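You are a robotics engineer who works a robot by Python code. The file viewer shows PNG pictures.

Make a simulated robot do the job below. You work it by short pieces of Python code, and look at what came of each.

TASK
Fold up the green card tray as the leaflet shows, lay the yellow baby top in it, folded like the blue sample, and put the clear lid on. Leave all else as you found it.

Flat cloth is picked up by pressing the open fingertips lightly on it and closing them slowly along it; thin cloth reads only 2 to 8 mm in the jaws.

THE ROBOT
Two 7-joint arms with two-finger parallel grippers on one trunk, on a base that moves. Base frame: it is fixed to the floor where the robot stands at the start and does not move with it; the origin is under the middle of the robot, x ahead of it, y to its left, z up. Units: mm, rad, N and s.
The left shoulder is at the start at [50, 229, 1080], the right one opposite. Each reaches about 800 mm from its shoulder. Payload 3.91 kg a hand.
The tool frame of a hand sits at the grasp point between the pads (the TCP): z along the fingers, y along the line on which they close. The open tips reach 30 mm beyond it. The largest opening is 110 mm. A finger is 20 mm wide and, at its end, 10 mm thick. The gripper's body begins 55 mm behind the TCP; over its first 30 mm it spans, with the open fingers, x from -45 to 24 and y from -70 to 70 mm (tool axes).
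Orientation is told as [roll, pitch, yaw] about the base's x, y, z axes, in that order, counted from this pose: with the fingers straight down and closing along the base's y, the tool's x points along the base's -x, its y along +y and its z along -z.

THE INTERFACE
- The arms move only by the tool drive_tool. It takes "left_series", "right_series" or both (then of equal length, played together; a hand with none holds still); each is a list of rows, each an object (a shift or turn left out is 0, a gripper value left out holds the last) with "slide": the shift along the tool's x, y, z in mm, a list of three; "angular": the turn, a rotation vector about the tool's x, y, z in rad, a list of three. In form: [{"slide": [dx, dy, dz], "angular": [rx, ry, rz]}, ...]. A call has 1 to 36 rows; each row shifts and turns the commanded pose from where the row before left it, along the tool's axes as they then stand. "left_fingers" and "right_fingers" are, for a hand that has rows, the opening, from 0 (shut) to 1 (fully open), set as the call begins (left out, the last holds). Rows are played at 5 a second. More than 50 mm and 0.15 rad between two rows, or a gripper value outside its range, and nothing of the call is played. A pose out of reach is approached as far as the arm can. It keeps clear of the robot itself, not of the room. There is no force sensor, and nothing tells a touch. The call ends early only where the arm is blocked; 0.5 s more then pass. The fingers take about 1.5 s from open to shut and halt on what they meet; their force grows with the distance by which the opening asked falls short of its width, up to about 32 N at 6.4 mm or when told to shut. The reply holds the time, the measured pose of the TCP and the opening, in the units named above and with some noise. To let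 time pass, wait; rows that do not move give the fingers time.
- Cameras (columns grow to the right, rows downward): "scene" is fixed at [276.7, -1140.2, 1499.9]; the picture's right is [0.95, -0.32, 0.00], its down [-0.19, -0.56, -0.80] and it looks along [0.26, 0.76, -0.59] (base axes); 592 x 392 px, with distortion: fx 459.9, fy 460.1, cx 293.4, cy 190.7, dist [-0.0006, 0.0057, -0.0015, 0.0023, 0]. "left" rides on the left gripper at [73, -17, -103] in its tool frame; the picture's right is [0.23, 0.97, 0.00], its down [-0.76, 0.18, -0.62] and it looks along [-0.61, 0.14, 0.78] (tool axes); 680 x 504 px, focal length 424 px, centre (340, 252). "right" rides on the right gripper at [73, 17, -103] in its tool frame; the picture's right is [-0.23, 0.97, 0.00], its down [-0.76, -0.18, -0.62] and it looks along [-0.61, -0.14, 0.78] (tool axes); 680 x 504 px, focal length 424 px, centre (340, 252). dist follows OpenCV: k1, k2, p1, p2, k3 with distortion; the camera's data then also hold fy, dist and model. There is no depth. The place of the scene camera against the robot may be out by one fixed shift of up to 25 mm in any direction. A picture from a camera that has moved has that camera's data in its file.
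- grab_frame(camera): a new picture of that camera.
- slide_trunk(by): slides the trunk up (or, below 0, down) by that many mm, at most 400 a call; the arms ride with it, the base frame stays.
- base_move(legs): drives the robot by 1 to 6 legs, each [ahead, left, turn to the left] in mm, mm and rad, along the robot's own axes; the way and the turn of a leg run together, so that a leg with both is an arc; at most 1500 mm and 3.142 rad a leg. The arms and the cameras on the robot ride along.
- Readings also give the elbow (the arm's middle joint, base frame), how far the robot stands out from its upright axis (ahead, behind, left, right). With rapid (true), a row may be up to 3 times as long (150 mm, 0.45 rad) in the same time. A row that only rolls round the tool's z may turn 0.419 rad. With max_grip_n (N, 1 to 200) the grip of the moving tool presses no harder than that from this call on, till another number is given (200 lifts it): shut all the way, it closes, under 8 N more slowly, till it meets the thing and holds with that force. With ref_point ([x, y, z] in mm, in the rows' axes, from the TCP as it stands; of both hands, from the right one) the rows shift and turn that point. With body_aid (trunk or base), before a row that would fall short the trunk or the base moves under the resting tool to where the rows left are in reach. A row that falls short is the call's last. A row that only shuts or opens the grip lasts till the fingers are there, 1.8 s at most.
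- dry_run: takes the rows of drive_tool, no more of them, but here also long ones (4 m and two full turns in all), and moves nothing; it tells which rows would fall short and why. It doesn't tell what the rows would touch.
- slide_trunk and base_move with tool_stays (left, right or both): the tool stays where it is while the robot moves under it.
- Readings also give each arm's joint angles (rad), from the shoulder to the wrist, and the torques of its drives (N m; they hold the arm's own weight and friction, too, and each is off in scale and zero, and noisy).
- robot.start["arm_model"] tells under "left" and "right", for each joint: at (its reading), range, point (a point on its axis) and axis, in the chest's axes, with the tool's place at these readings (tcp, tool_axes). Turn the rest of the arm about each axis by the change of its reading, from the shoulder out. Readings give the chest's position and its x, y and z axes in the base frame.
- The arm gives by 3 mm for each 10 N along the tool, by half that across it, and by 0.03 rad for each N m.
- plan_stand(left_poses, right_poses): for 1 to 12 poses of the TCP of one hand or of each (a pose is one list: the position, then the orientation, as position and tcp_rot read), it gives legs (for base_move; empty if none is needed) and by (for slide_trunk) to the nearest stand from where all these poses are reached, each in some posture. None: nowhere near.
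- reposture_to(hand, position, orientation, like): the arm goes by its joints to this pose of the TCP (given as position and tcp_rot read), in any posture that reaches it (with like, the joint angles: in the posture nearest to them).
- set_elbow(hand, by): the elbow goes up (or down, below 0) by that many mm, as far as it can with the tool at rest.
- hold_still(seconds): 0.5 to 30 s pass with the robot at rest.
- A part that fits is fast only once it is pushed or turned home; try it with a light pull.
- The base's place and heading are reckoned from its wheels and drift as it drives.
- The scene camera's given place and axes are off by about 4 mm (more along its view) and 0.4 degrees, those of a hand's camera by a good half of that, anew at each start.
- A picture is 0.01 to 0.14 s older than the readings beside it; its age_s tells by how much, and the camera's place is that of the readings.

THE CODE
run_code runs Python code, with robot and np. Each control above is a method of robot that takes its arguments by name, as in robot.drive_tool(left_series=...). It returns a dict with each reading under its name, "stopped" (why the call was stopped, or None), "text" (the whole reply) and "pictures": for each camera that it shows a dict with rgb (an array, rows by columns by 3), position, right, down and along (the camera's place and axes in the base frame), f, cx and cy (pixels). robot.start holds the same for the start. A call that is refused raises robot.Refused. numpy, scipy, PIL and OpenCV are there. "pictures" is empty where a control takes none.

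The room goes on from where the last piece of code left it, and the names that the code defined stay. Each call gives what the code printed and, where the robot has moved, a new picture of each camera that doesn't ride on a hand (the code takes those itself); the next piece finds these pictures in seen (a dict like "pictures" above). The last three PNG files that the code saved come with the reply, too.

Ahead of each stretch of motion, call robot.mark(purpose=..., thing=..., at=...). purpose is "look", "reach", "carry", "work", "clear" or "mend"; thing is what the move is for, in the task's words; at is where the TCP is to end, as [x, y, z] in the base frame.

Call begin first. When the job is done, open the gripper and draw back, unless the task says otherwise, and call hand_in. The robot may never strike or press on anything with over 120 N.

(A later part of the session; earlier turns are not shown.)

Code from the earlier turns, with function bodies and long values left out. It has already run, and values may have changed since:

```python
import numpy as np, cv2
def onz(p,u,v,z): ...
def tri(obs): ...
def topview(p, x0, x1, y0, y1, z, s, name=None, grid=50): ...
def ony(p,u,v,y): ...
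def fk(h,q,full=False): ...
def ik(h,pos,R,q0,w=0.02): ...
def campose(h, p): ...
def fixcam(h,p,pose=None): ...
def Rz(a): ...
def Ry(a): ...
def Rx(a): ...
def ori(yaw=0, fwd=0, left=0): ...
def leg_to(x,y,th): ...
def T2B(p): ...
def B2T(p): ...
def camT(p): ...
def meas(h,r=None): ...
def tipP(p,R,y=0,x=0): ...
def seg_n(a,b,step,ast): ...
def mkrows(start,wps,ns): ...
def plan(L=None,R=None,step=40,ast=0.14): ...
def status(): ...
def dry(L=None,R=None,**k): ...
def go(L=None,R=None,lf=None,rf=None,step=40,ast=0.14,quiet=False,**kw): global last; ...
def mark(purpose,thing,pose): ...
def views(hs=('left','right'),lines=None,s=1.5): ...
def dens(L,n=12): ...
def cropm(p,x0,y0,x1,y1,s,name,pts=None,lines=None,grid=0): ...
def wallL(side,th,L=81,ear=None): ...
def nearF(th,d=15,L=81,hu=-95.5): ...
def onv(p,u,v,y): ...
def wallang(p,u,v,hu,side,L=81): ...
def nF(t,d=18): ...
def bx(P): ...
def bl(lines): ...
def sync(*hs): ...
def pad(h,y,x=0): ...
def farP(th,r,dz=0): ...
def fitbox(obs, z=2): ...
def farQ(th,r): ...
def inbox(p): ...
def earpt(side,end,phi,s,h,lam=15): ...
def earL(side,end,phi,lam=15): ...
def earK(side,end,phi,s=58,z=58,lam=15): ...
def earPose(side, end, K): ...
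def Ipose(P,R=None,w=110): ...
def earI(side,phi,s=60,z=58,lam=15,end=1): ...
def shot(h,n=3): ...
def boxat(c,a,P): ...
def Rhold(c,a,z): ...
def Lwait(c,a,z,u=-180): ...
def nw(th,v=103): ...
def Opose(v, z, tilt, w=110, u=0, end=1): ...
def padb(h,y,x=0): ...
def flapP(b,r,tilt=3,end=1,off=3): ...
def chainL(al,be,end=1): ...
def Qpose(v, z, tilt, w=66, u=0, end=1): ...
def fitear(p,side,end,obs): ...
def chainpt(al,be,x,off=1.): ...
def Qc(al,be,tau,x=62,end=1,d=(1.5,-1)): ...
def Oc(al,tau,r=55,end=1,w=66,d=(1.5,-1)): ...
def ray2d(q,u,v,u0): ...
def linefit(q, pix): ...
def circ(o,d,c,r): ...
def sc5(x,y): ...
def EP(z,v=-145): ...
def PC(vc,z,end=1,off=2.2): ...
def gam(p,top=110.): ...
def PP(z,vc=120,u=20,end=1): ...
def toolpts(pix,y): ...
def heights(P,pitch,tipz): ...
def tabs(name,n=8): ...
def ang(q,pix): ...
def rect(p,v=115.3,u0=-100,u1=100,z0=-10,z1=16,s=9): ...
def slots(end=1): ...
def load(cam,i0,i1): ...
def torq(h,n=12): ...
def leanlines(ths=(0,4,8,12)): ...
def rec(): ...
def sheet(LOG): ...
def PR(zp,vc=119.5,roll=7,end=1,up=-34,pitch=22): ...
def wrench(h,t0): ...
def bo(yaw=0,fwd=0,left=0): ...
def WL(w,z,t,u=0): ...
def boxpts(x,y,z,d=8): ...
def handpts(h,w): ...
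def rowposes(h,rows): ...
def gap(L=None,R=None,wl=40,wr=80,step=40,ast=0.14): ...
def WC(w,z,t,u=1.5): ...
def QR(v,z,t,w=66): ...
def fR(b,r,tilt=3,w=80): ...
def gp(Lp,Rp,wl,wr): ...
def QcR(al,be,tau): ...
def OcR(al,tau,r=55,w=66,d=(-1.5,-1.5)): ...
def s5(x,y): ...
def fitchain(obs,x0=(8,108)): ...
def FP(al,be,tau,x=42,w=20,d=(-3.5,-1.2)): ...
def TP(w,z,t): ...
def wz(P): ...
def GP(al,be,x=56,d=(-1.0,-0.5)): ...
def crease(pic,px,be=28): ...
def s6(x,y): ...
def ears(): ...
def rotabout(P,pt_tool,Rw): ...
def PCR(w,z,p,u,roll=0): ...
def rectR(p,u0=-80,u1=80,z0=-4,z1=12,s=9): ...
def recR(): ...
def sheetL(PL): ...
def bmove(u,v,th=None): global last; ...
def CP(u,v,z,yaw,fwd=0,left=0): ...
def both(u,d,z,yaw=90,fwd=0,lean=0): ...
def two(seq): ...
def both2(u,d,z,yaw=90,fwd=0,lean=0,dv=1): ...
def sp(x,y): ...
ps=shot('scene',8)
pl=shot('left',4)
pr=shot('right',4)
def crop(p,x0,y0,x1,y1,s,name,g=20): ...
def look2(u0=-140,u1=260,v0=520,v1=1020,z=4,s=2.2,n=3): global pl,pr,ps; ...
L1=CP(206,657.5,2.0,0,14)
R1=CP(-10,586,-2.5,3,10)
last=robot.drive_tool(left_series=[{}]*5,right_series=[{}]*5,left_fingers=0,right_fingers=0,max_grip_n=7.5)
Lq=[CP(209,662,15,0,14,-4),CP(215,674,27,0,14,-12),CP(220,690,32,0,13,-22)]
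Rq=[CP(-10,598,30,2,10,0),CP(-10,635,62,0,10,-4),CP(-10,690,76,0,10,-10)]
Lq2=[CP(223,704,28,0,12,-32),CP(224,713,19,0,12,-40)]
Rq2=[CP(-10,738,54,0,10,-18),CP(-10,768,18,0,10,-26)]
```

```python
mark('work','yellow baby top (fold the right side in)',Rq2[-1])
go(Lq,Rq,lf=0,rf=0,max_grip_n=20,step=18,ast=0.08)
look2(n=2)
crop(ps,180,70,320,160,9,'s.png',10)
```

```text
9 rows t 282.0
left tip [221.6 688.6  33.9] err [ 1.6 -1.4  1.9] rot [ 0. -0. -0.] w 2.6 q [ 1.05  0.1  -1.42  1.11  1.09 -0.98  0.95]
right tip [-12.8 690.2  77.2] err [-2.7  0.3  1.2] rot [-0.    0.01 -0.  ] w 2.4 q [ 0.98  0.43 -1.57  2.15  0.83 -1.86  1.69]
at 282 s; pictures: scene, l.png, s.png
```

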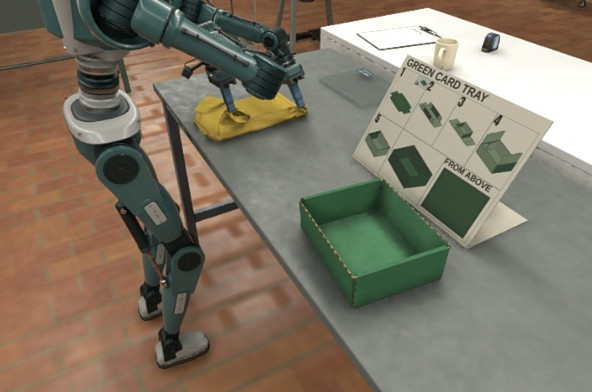

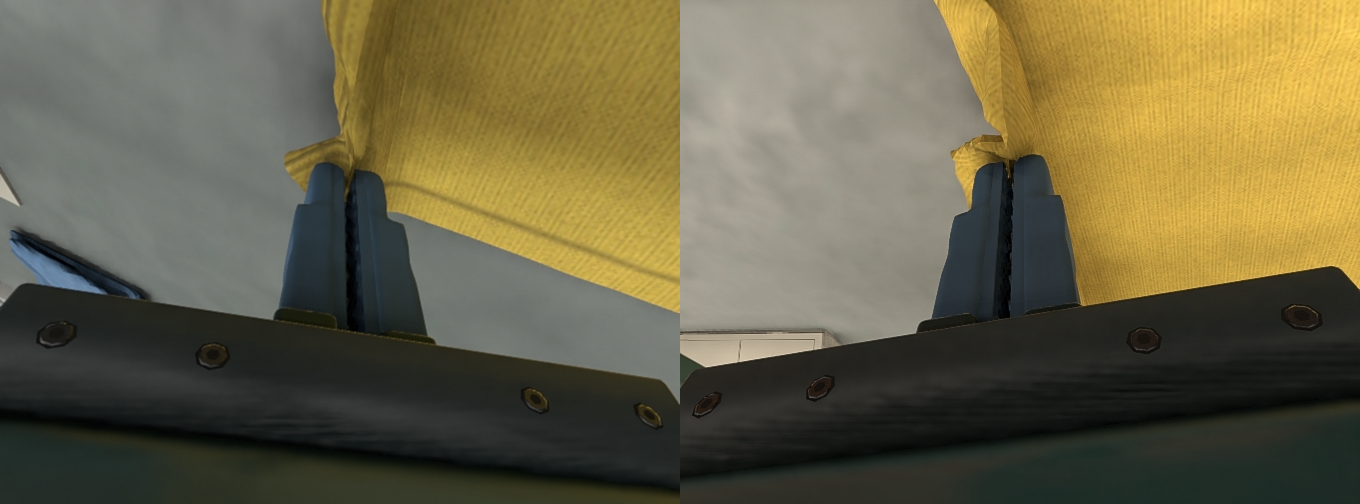

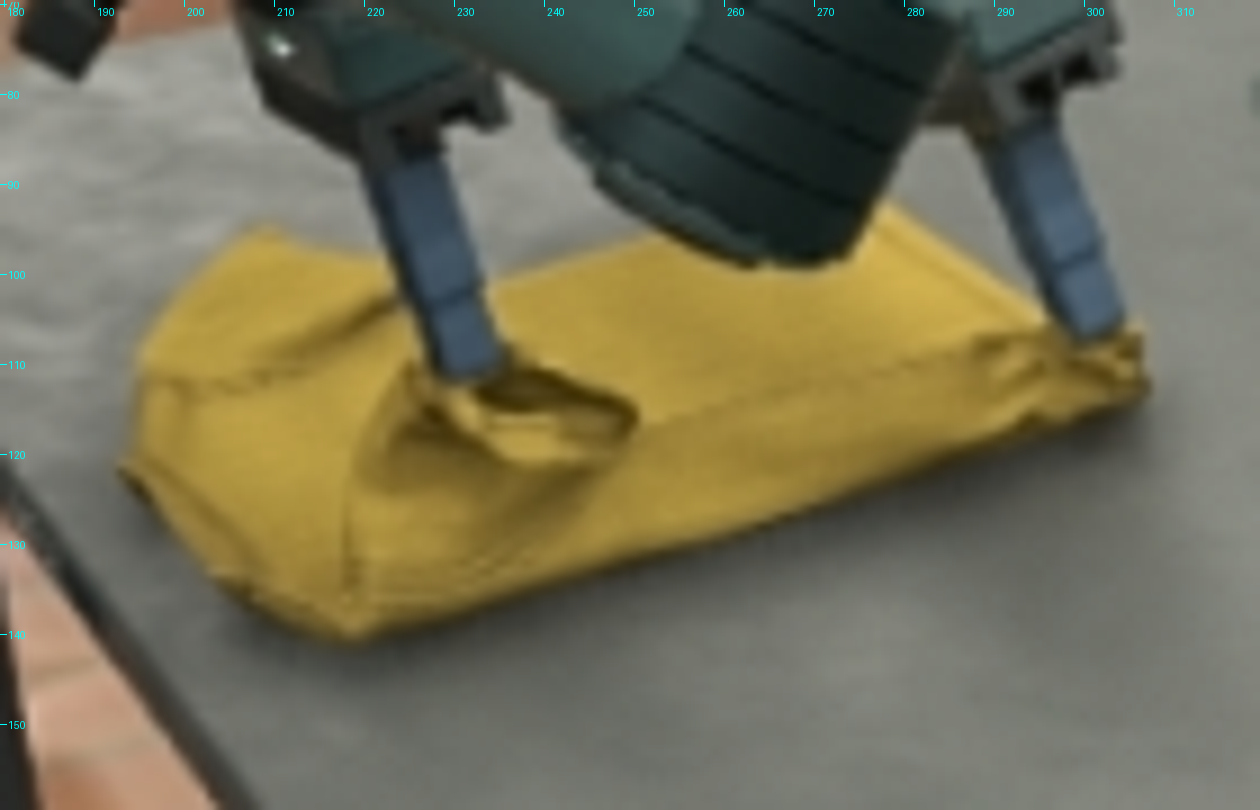

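```python
ps=shot('scene',6)
topview(ps,-140,300,550,1030,8,2.3,'s.png',25)
for nm,a,b,z in (('hemL',(276,90),(278,92),9),('collarL',(190.5,120),(192.8,121.8),14),('collarR',(199.5,131.5),(202.7,133.3),11),('cuffL',(210,94),(209,94.6),12)):
    print(nm,onz(ps,*a,z).round(0),onz(ps,*b,z).round(0))
```

```text
hemL [229. 889.   9.] [228. 871.   9.]
collarL [-111.  810.   14.] [-108.  795.   14.]
collarR [-109.  732.   11.] [-105.  717.   11.]
cuffL [ 12. 964.  12.] [  7. 961.  12.]
at 283 s; pictures: s.png
```

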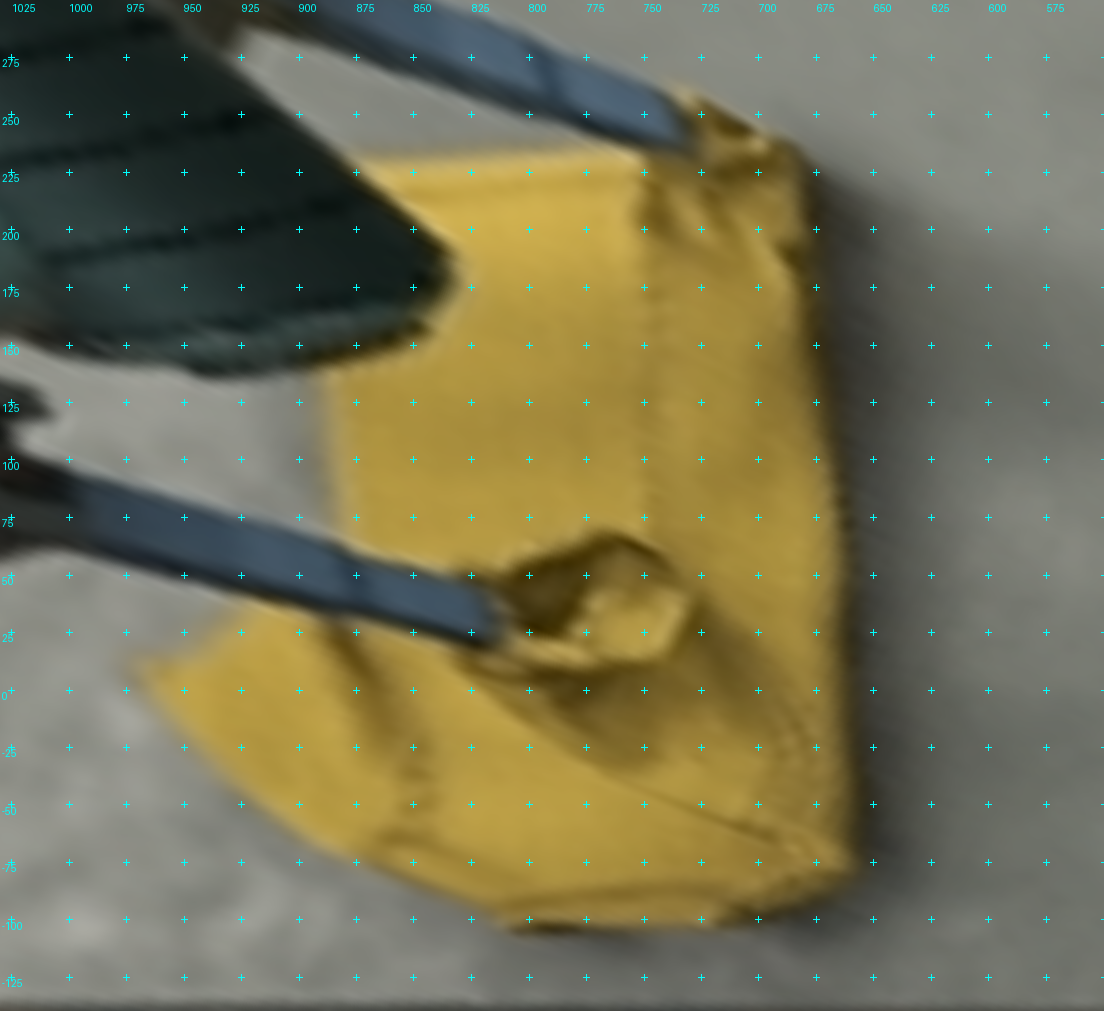

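```python
Lq2=[CP(222,703,28,0,12,-32),CP(223,712,19,0,12,-41)]
Rq2=[CP(-11,736,54,0,10,-17),CP(-12,765,18,0,10,-24)]
go(Lq2,Rq2,step=18,ast=0.08)
look2(n=3)
topview(ps,-140,300,550,1030,8,2.3,'s.png',25)
crop(ps,180,70,320,160,9,'t.png',10)
```

```text
7 rows t 284.5
left tip [222.1 712.3  17.6] err [-0.8  0.2 -1.3] rot [0. 0. 0.] w 2.6 q [ 0.89  0.23 -1.25  1.07  1.44 -0.78  0.46]
right tip [-14.4 764.1  20.4] err [-2.3 -1.   2.4] rot [ 0.  0. -0.] w 2.4 q [ 1.14 -0.03 -1.91  1.66  1.05 -1.76  1.88]
at 285 s; pictures: scene, l.png, s.png, t.png
```

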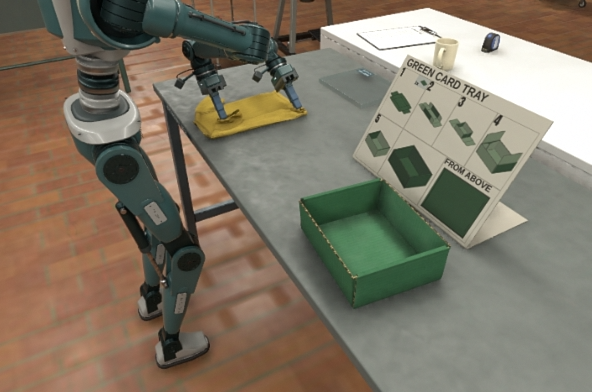

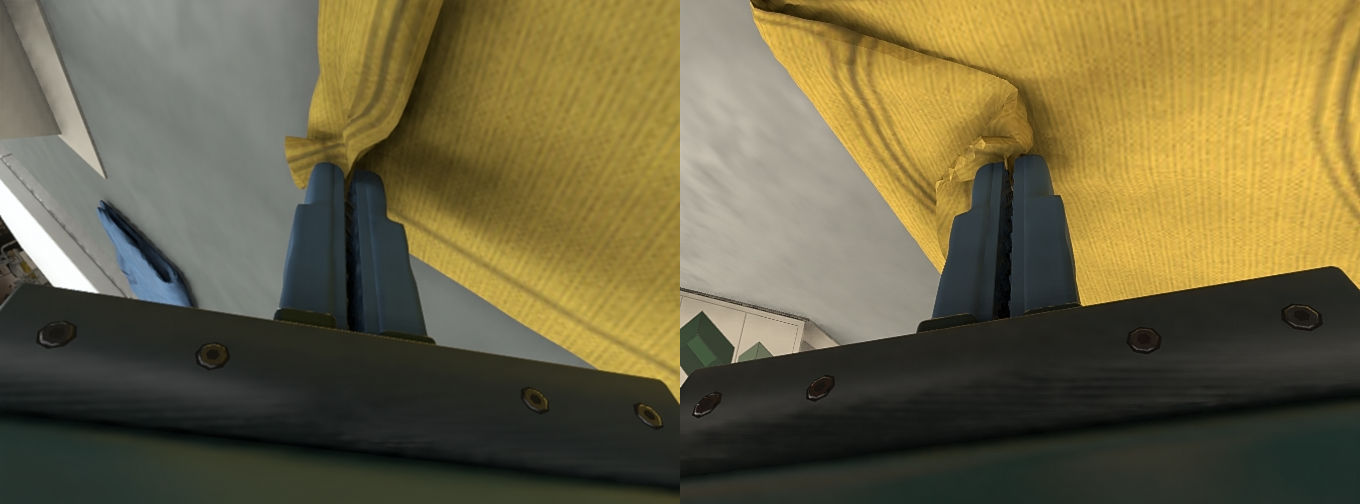

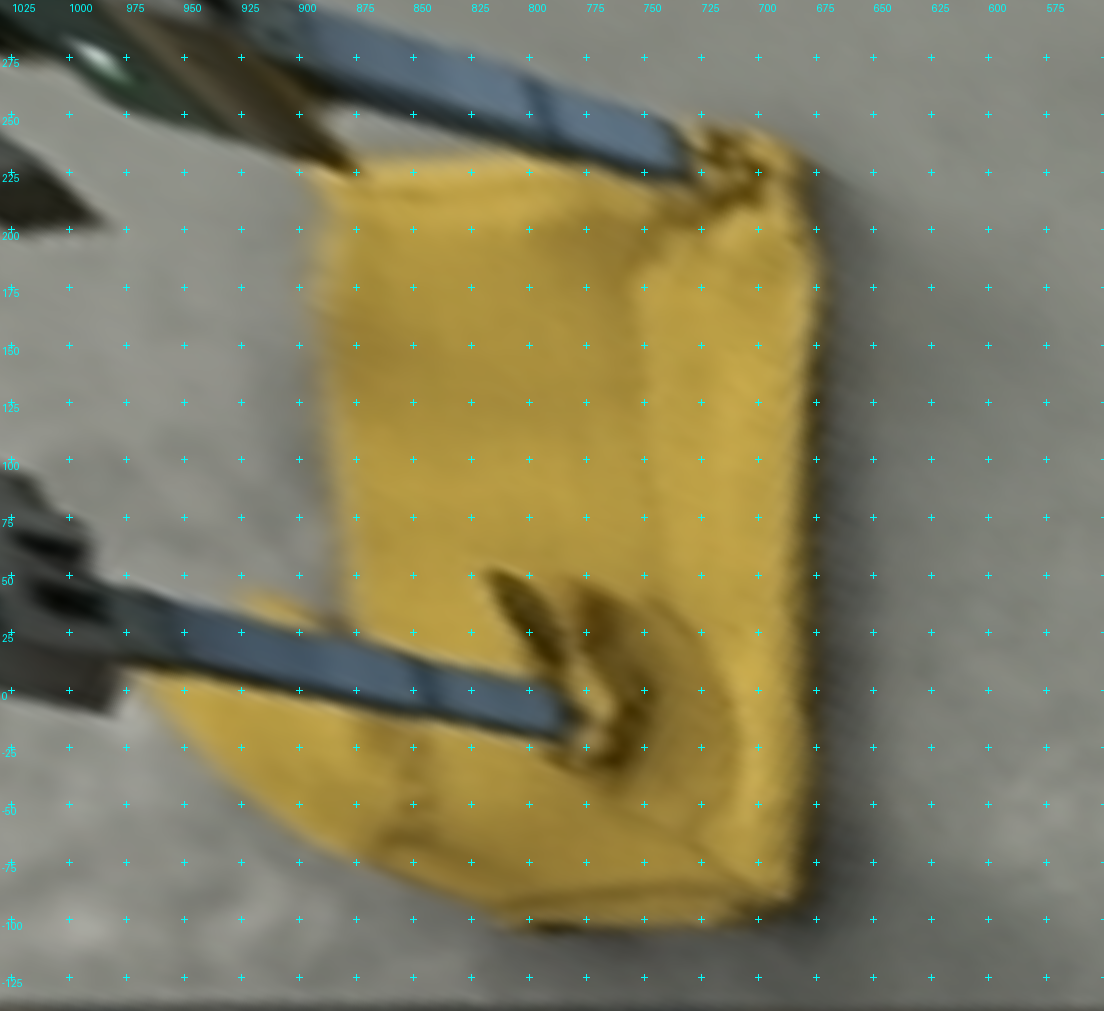

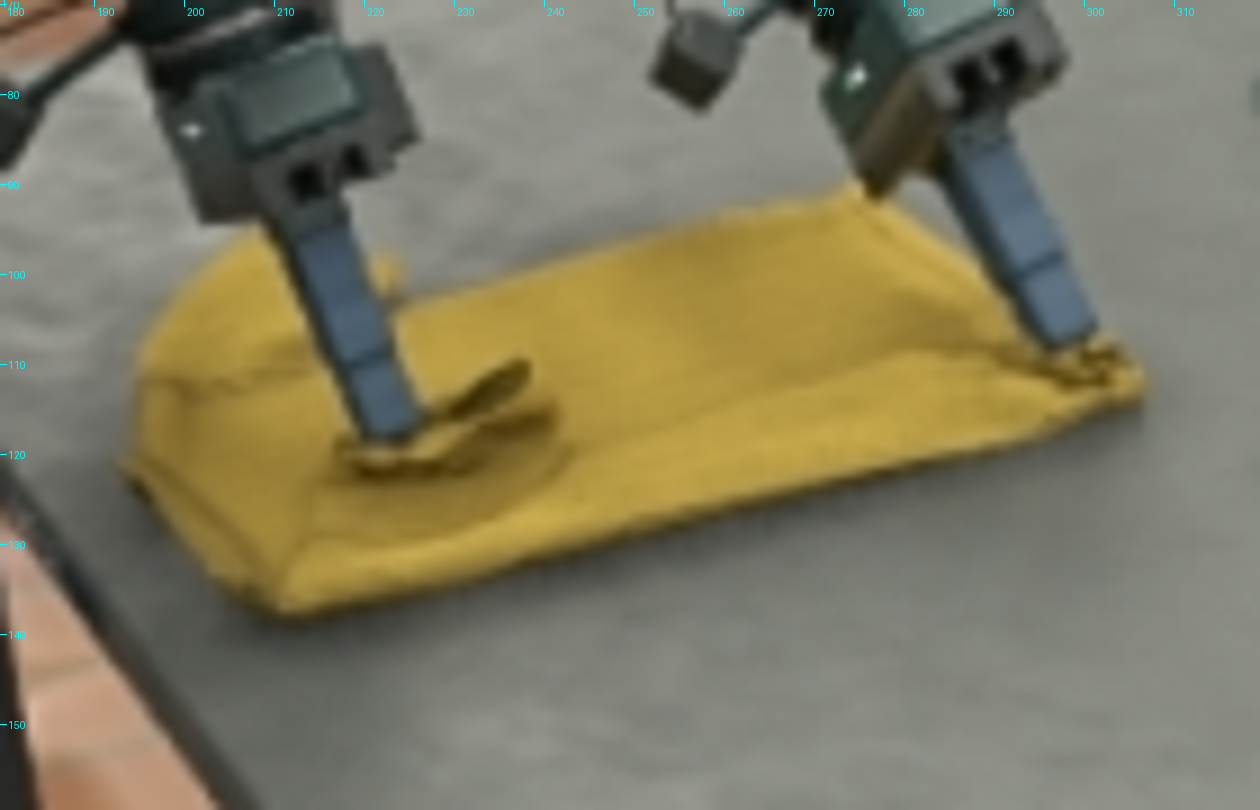

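```python
a=topview(pl,100,270,640,920,8,3,None,25); b=topview(pr,-110,200,640,920,8,3,None,25)
a.save('t.png'); b.save('s.png')
```

```text
at 285 s; pictures: t.png, s.png
```

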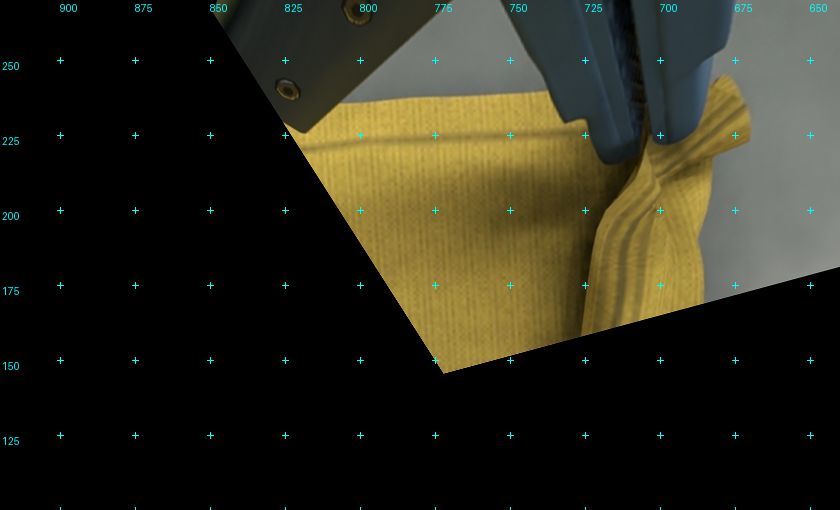

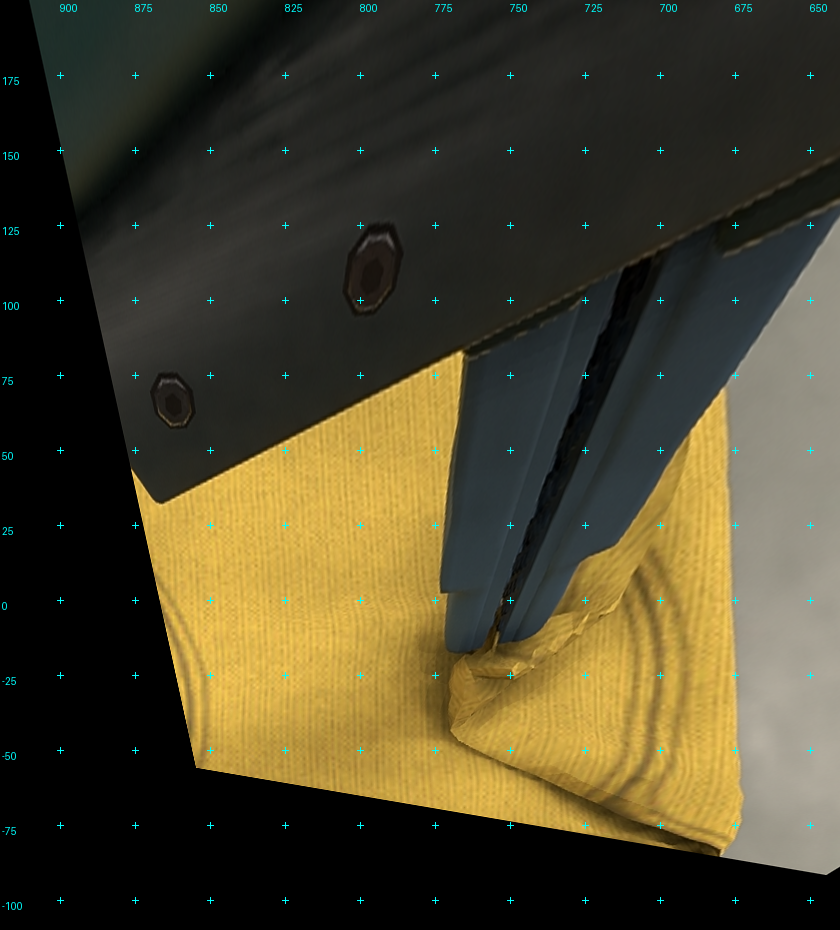

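```python
Lq=[CP(221,722,30,0,12,-41),CP(218,760,52,0,12,-35),CP(190,860,95,0,12,-15),CP(150,960,120,0,12,0)]
Rq=[CP(-13,770,28,0,10,-24),CP(-14,790,55,0,10,-20),CP(-5,785,95,0,12,-10),CP(20,765,115,0,14,0)]
print(gap(Lq,Rq,26,30)); dry(Lq,Rq)
assert min(gap(Lq,Rq,26,30))>20
mark('clear','yellow baby top',Rq[-1])
last=robot.drive_tool(left_series=[{}],right_series=[{}],left_fingers=18/110,right_fingers=24/110)
go(Lq,Rq,lf=26,rf=26,step=30)
look2(n=4)
topview(ps,-140,300,550,1030,8,2.3,'s.png',25)
crop(ps,180,70,320,160,9,'t.png',10)
```

```text
[69, 68, 66, 55, 45, 34, 21, 46, 82]
9 rows
every row is in reach
11 rows t 292.4
left tip [147.4 959.3 121.5] err [-2.8 -0.6  1.5] rot [-0.   -0.01  0.  ] w 26.5 q [ 1.18  0.82 -1.42  1.9   1.09 -1.42  1.09]
right tip [ 17.2 764.8 116.2] err [-2.8 -0.3  1.2] rot [-0.    0.    0.01] w 26.3 q [ 1.34  0.29 -1.74  2.09  1.02 -1.55  1.85]
at 292 s; pictures: scene, l.png, s.png, t.png
```

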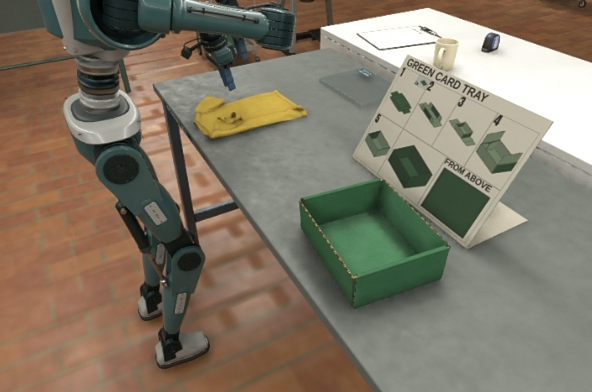

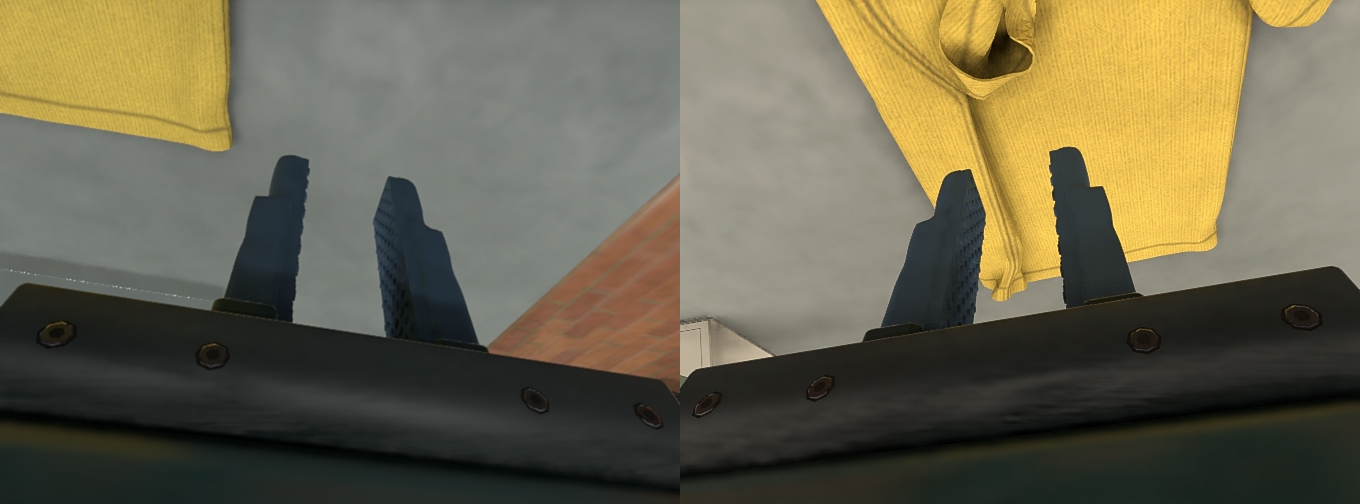

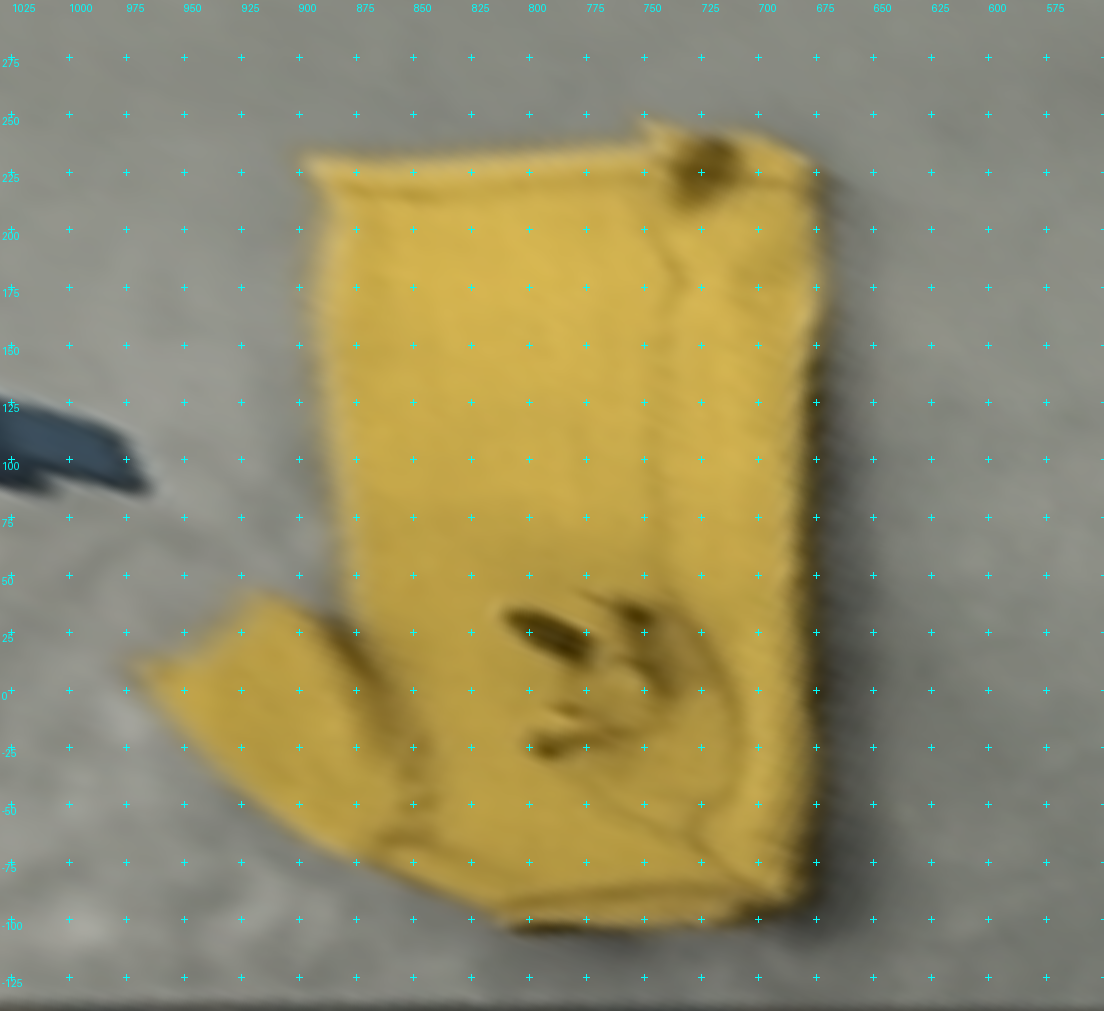

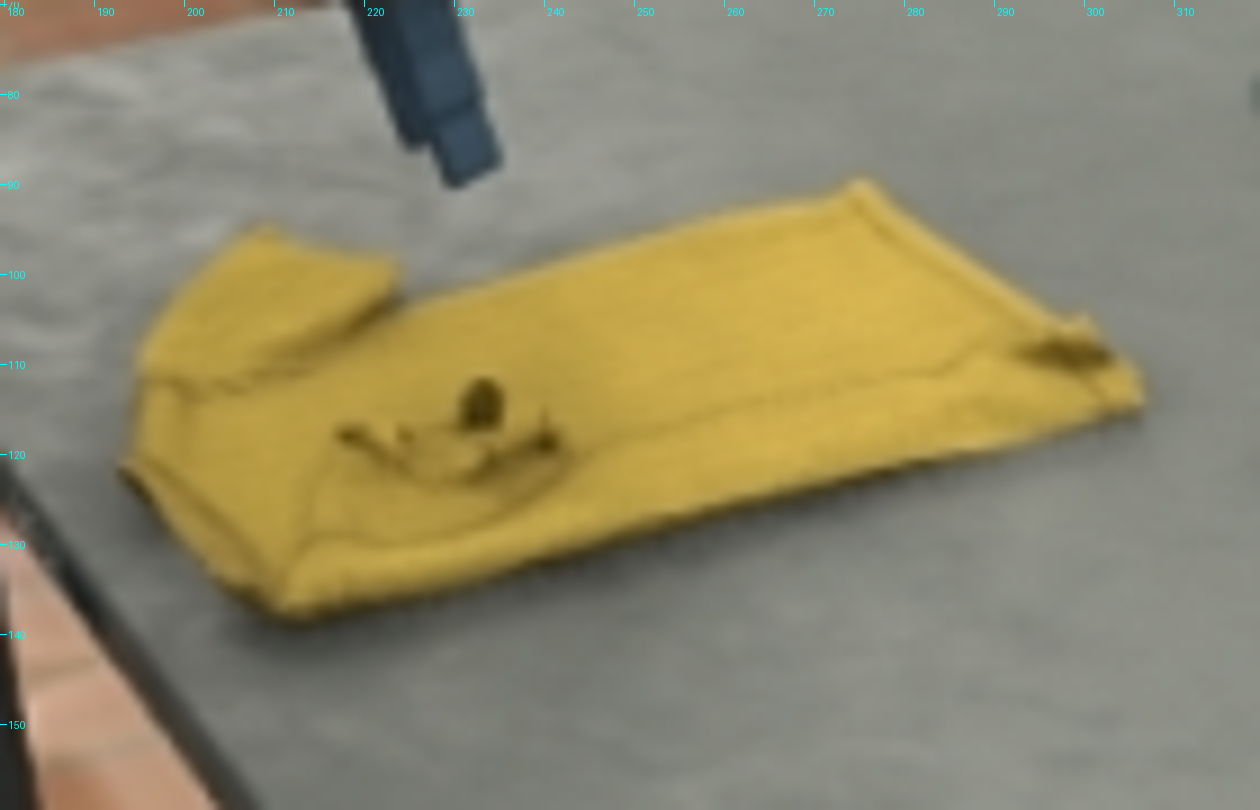

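```python
crop(pr,130,0,470,320,3,'r.png')
a=topview(pr,-40,260,650,960,10,3.4,None,25); a.save('s.png')
a=topview(pl,100,260,760,960,6,4,None,25); a.save('t.png')
```

```text
at 292 s; pictures: r.png, s.png, t.png
```

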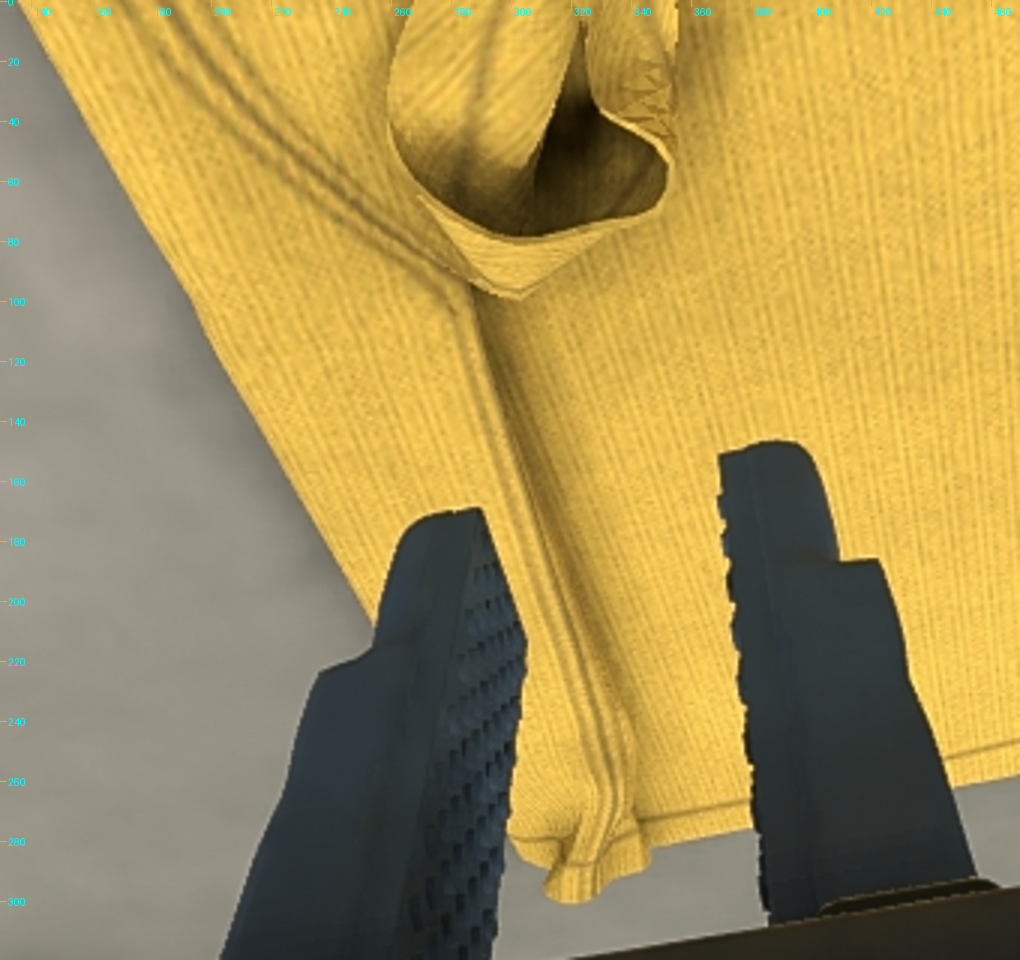

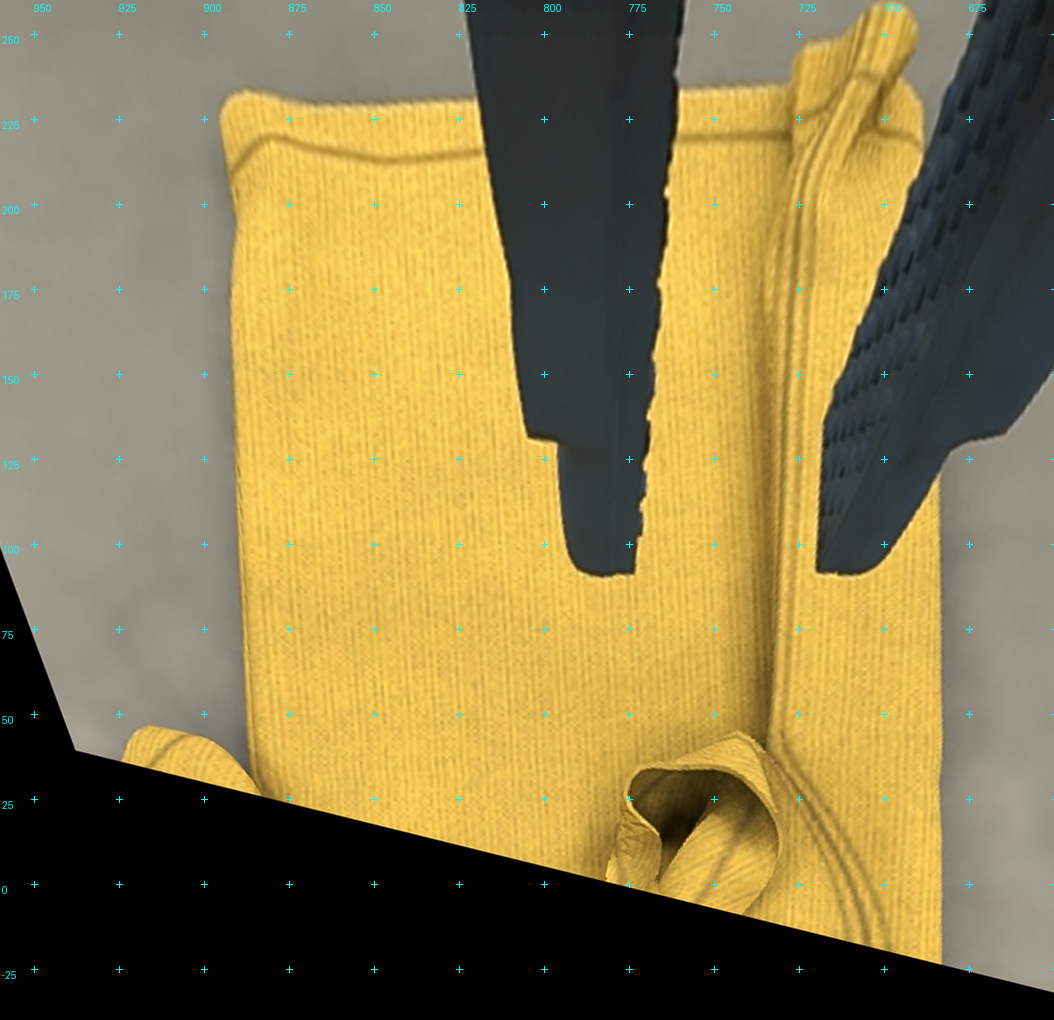

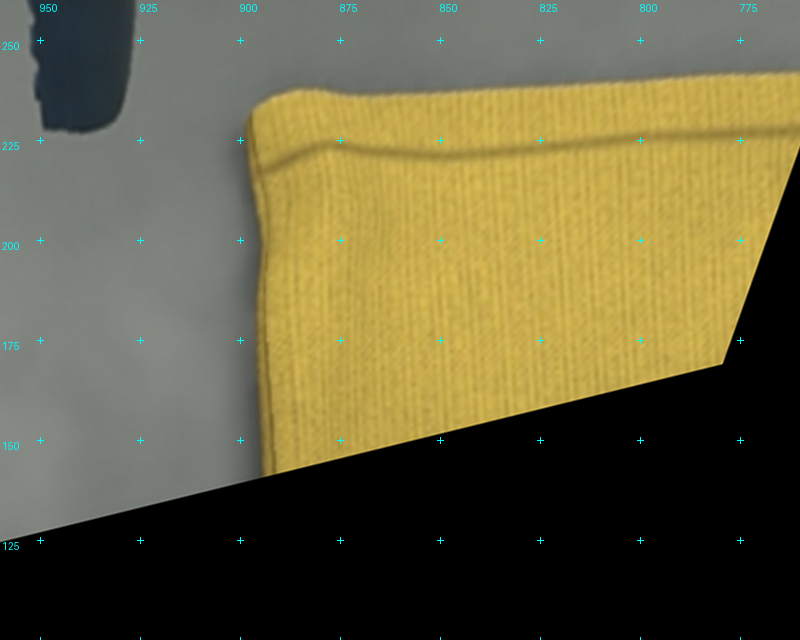

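```python
ps=shot('scene',10); crop(ps,205,100,255,135,22,'s.png',5)
for nm,o in dict(hole=[(pr,322,42),(ps,233,114.5)],rimfar=[(pr,300,80),(ps,239.5,114)],rimin=[(pr,353,55),(ps,235,111)],rimout=[(pr,259,35),(ps,233,121)],armpit=[(pr,284,92),(ps,243.5,119)],cuffLb=[(pr,598,26),(ps,224,98.5)],hemL=[(pr,535,248),(pl,231,149)],hemRtop=[(pr,320,300),(ps,300,104.5)]).items():
    X,r=tri(o); print(nm,X.round(0),np.round(r,1))
```

```text
hole [ 12. 763.  23.] [1.4 1.4]
rimfar [ 27. 747.  27.] [2.4 2.4]
rimin [ 23. 776.  25.] [3.4 3.4]
rimout [  1. 734.  17.] [0.8 0.8]
armpit [ 36. 735.  14.] [0.3 0.3]
cuffLb [ 37. 896.  18.] [0.8 0.8]
hemL [234. 897.   7.] [1.7 1.7]
hemRtop [222. 706.  33.] [0.1 0.1]
at 292 s; pictures: s.png
```

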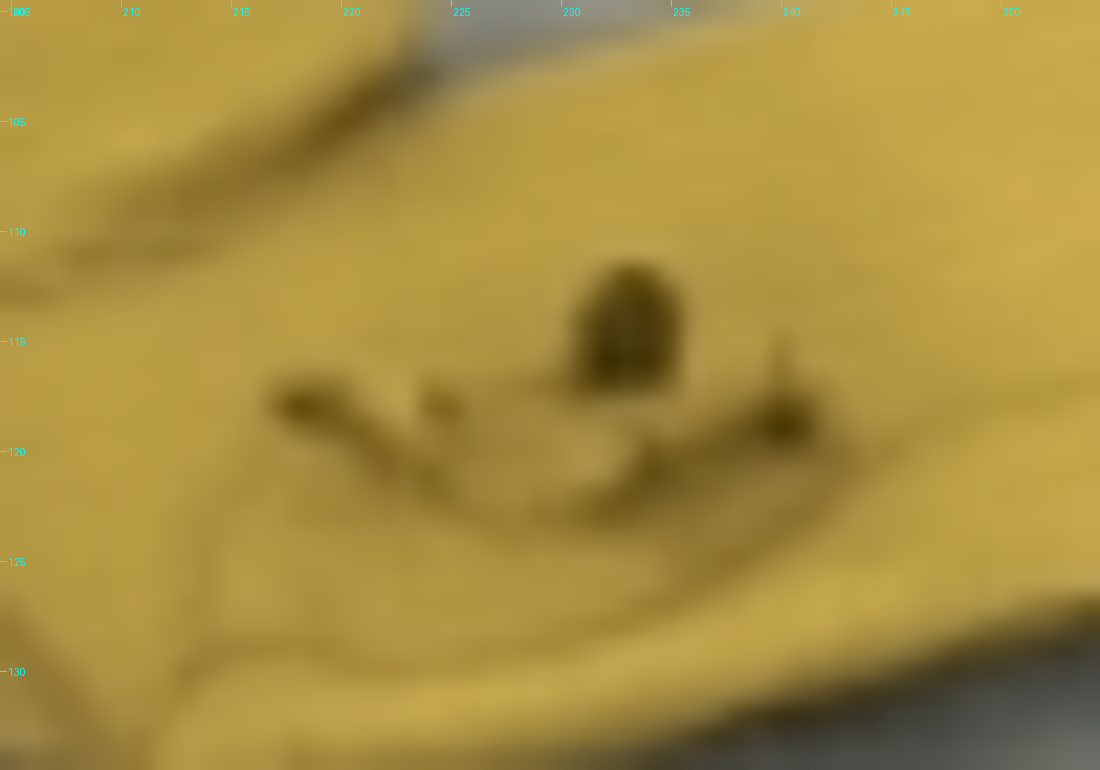

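```python
Lq=[CP(95,1000,110,0,12,-8),CP(45,1005,95,0,12,-15),CP(20,1003,80,0,12,-22),CP(10,998,68,0,12,-28),CP(5,992,58,0,12,-33),CP(2,988,50,0,12,-36)]
Rq=[CP(4,712,45,0,10,15),CP(2,714,15,0,8,20),CP(3,755,13,0,8,15),CP(3,808,13,0,8,8),CP(20,822,50,0,12,4),CP(90,815,95,0,14,0)]
g=gap(Lq,Rq,30,4); print(g); dry(Lq,Rq); assert min(g)>20
mark('mend','yellow baby top (stroke the right cuff flat)',Rq[3])
go(Lq,Rq,lf=30,rf=0,step=22)
look2(n=4)
topview(ps,-140,300,550,1030,8,2.3,'s.png',25)
crop(ps,180,70,320,160,9,'t.png',10)
```

```text
[109, 142, 181, 206, 186, 167, 140, 113, 101, 89, 91, 94, 99]
13 rows
every row is in reach
18 rows t 296.5
left tip [ -1.  987.5  49.5] err [-3.2 -0.5 -0.5] rot [-0.   -0.01  0.  ] w 30.2 q [ 0.75  1.38 -1.49  2.1   1.57 -0.49  0.38]
right tip [ 85.6 815.9  98.1] err [-4.2  1.1  3.2] rot [-0.    0.01 -0.  ] w 1.1 q [ 1.32  0.13 -1.72  1.72  1.06 -1.45  1.66]
at 296 s; pictures: scene, l.png, s.png, t.png
```

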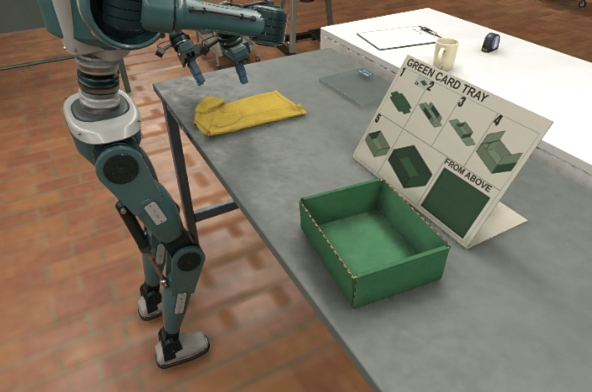

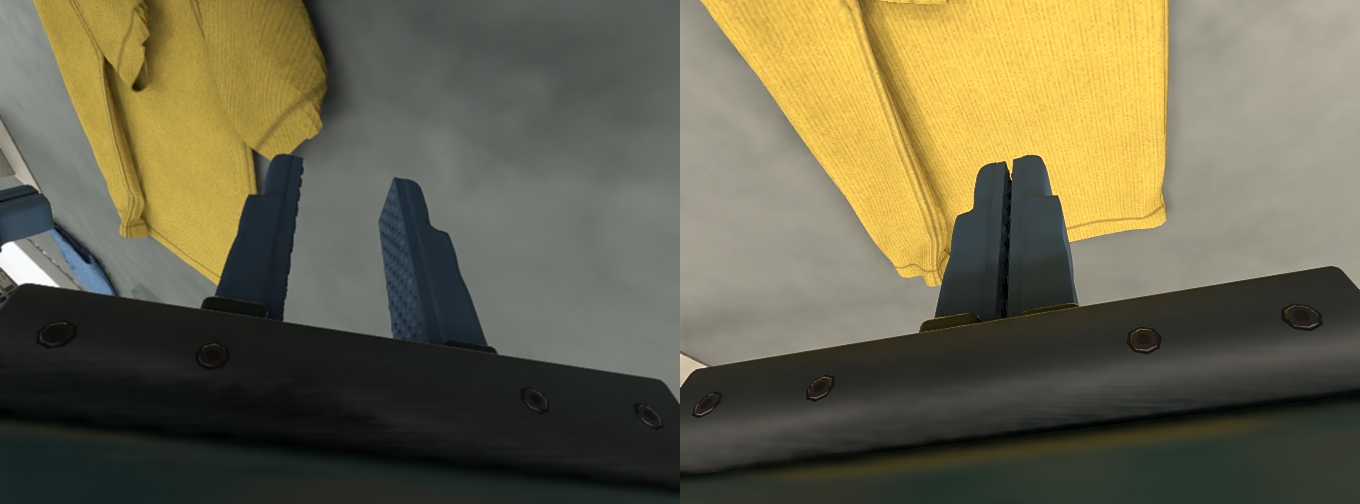

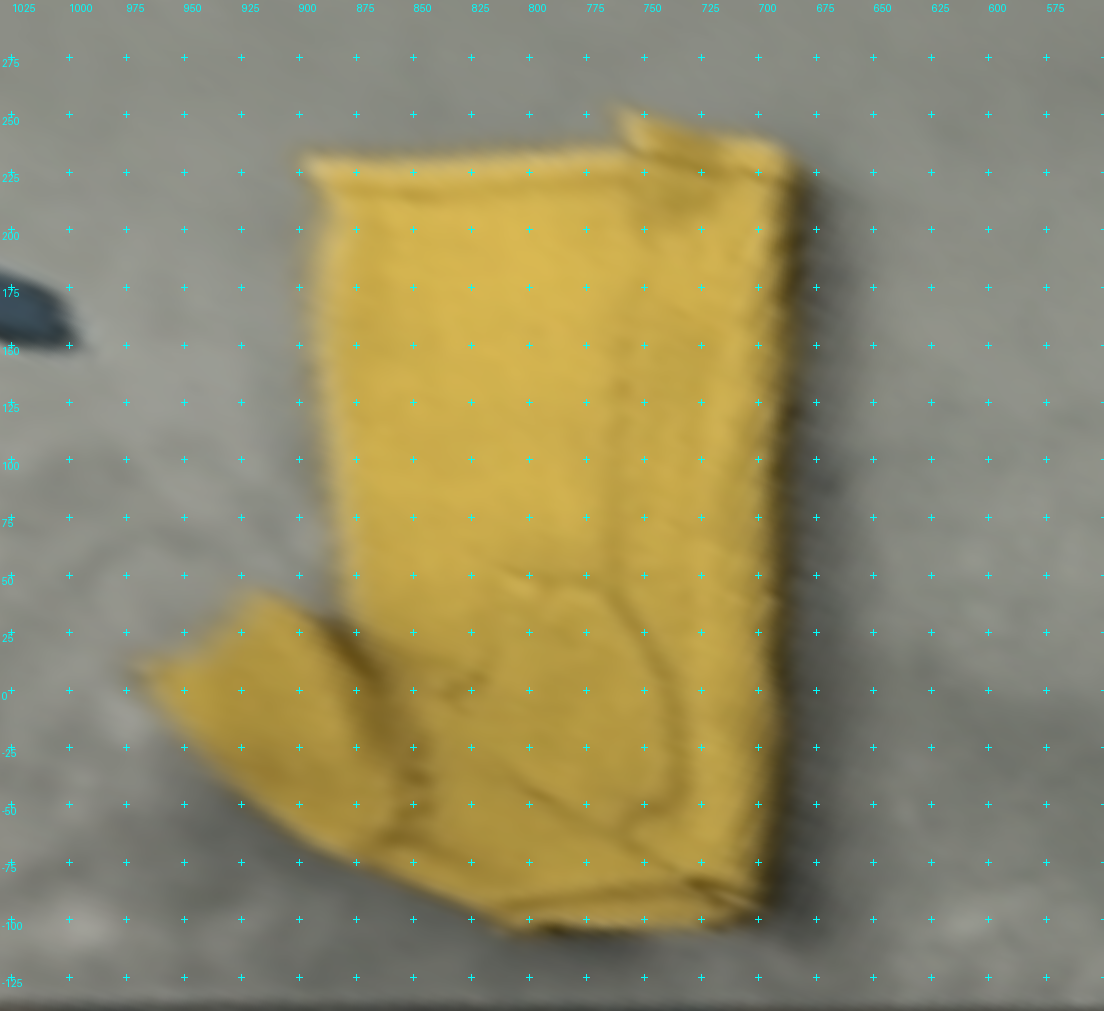

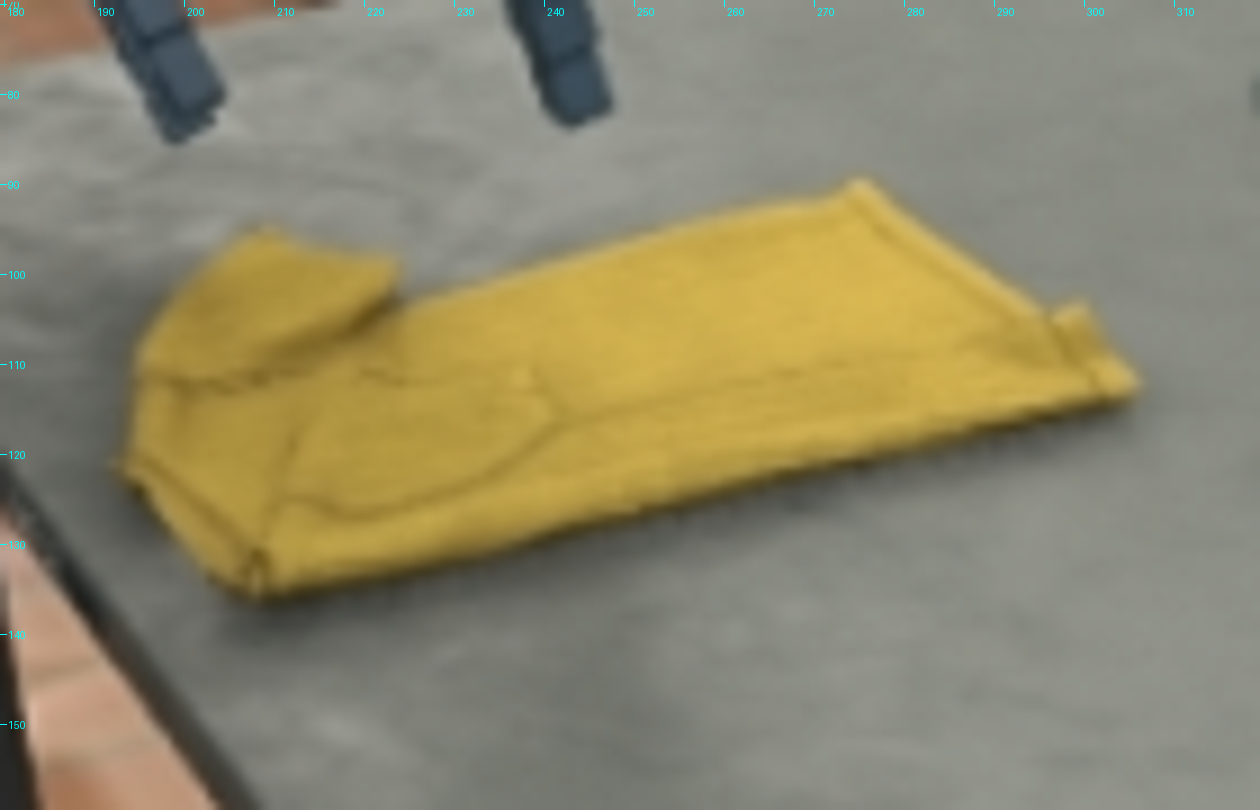

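```python
a=topview(pr,20,260,650,940,11,3.4,None,25); a.save('s.png')
a=topview(pl,-90,260,650,990,11,3,None,25); a.save('t.png')
crop(pl,20,0,380,260,3,'r.png')
```

```text
at 296 s; pictures: s.png, t.png, r.png
```

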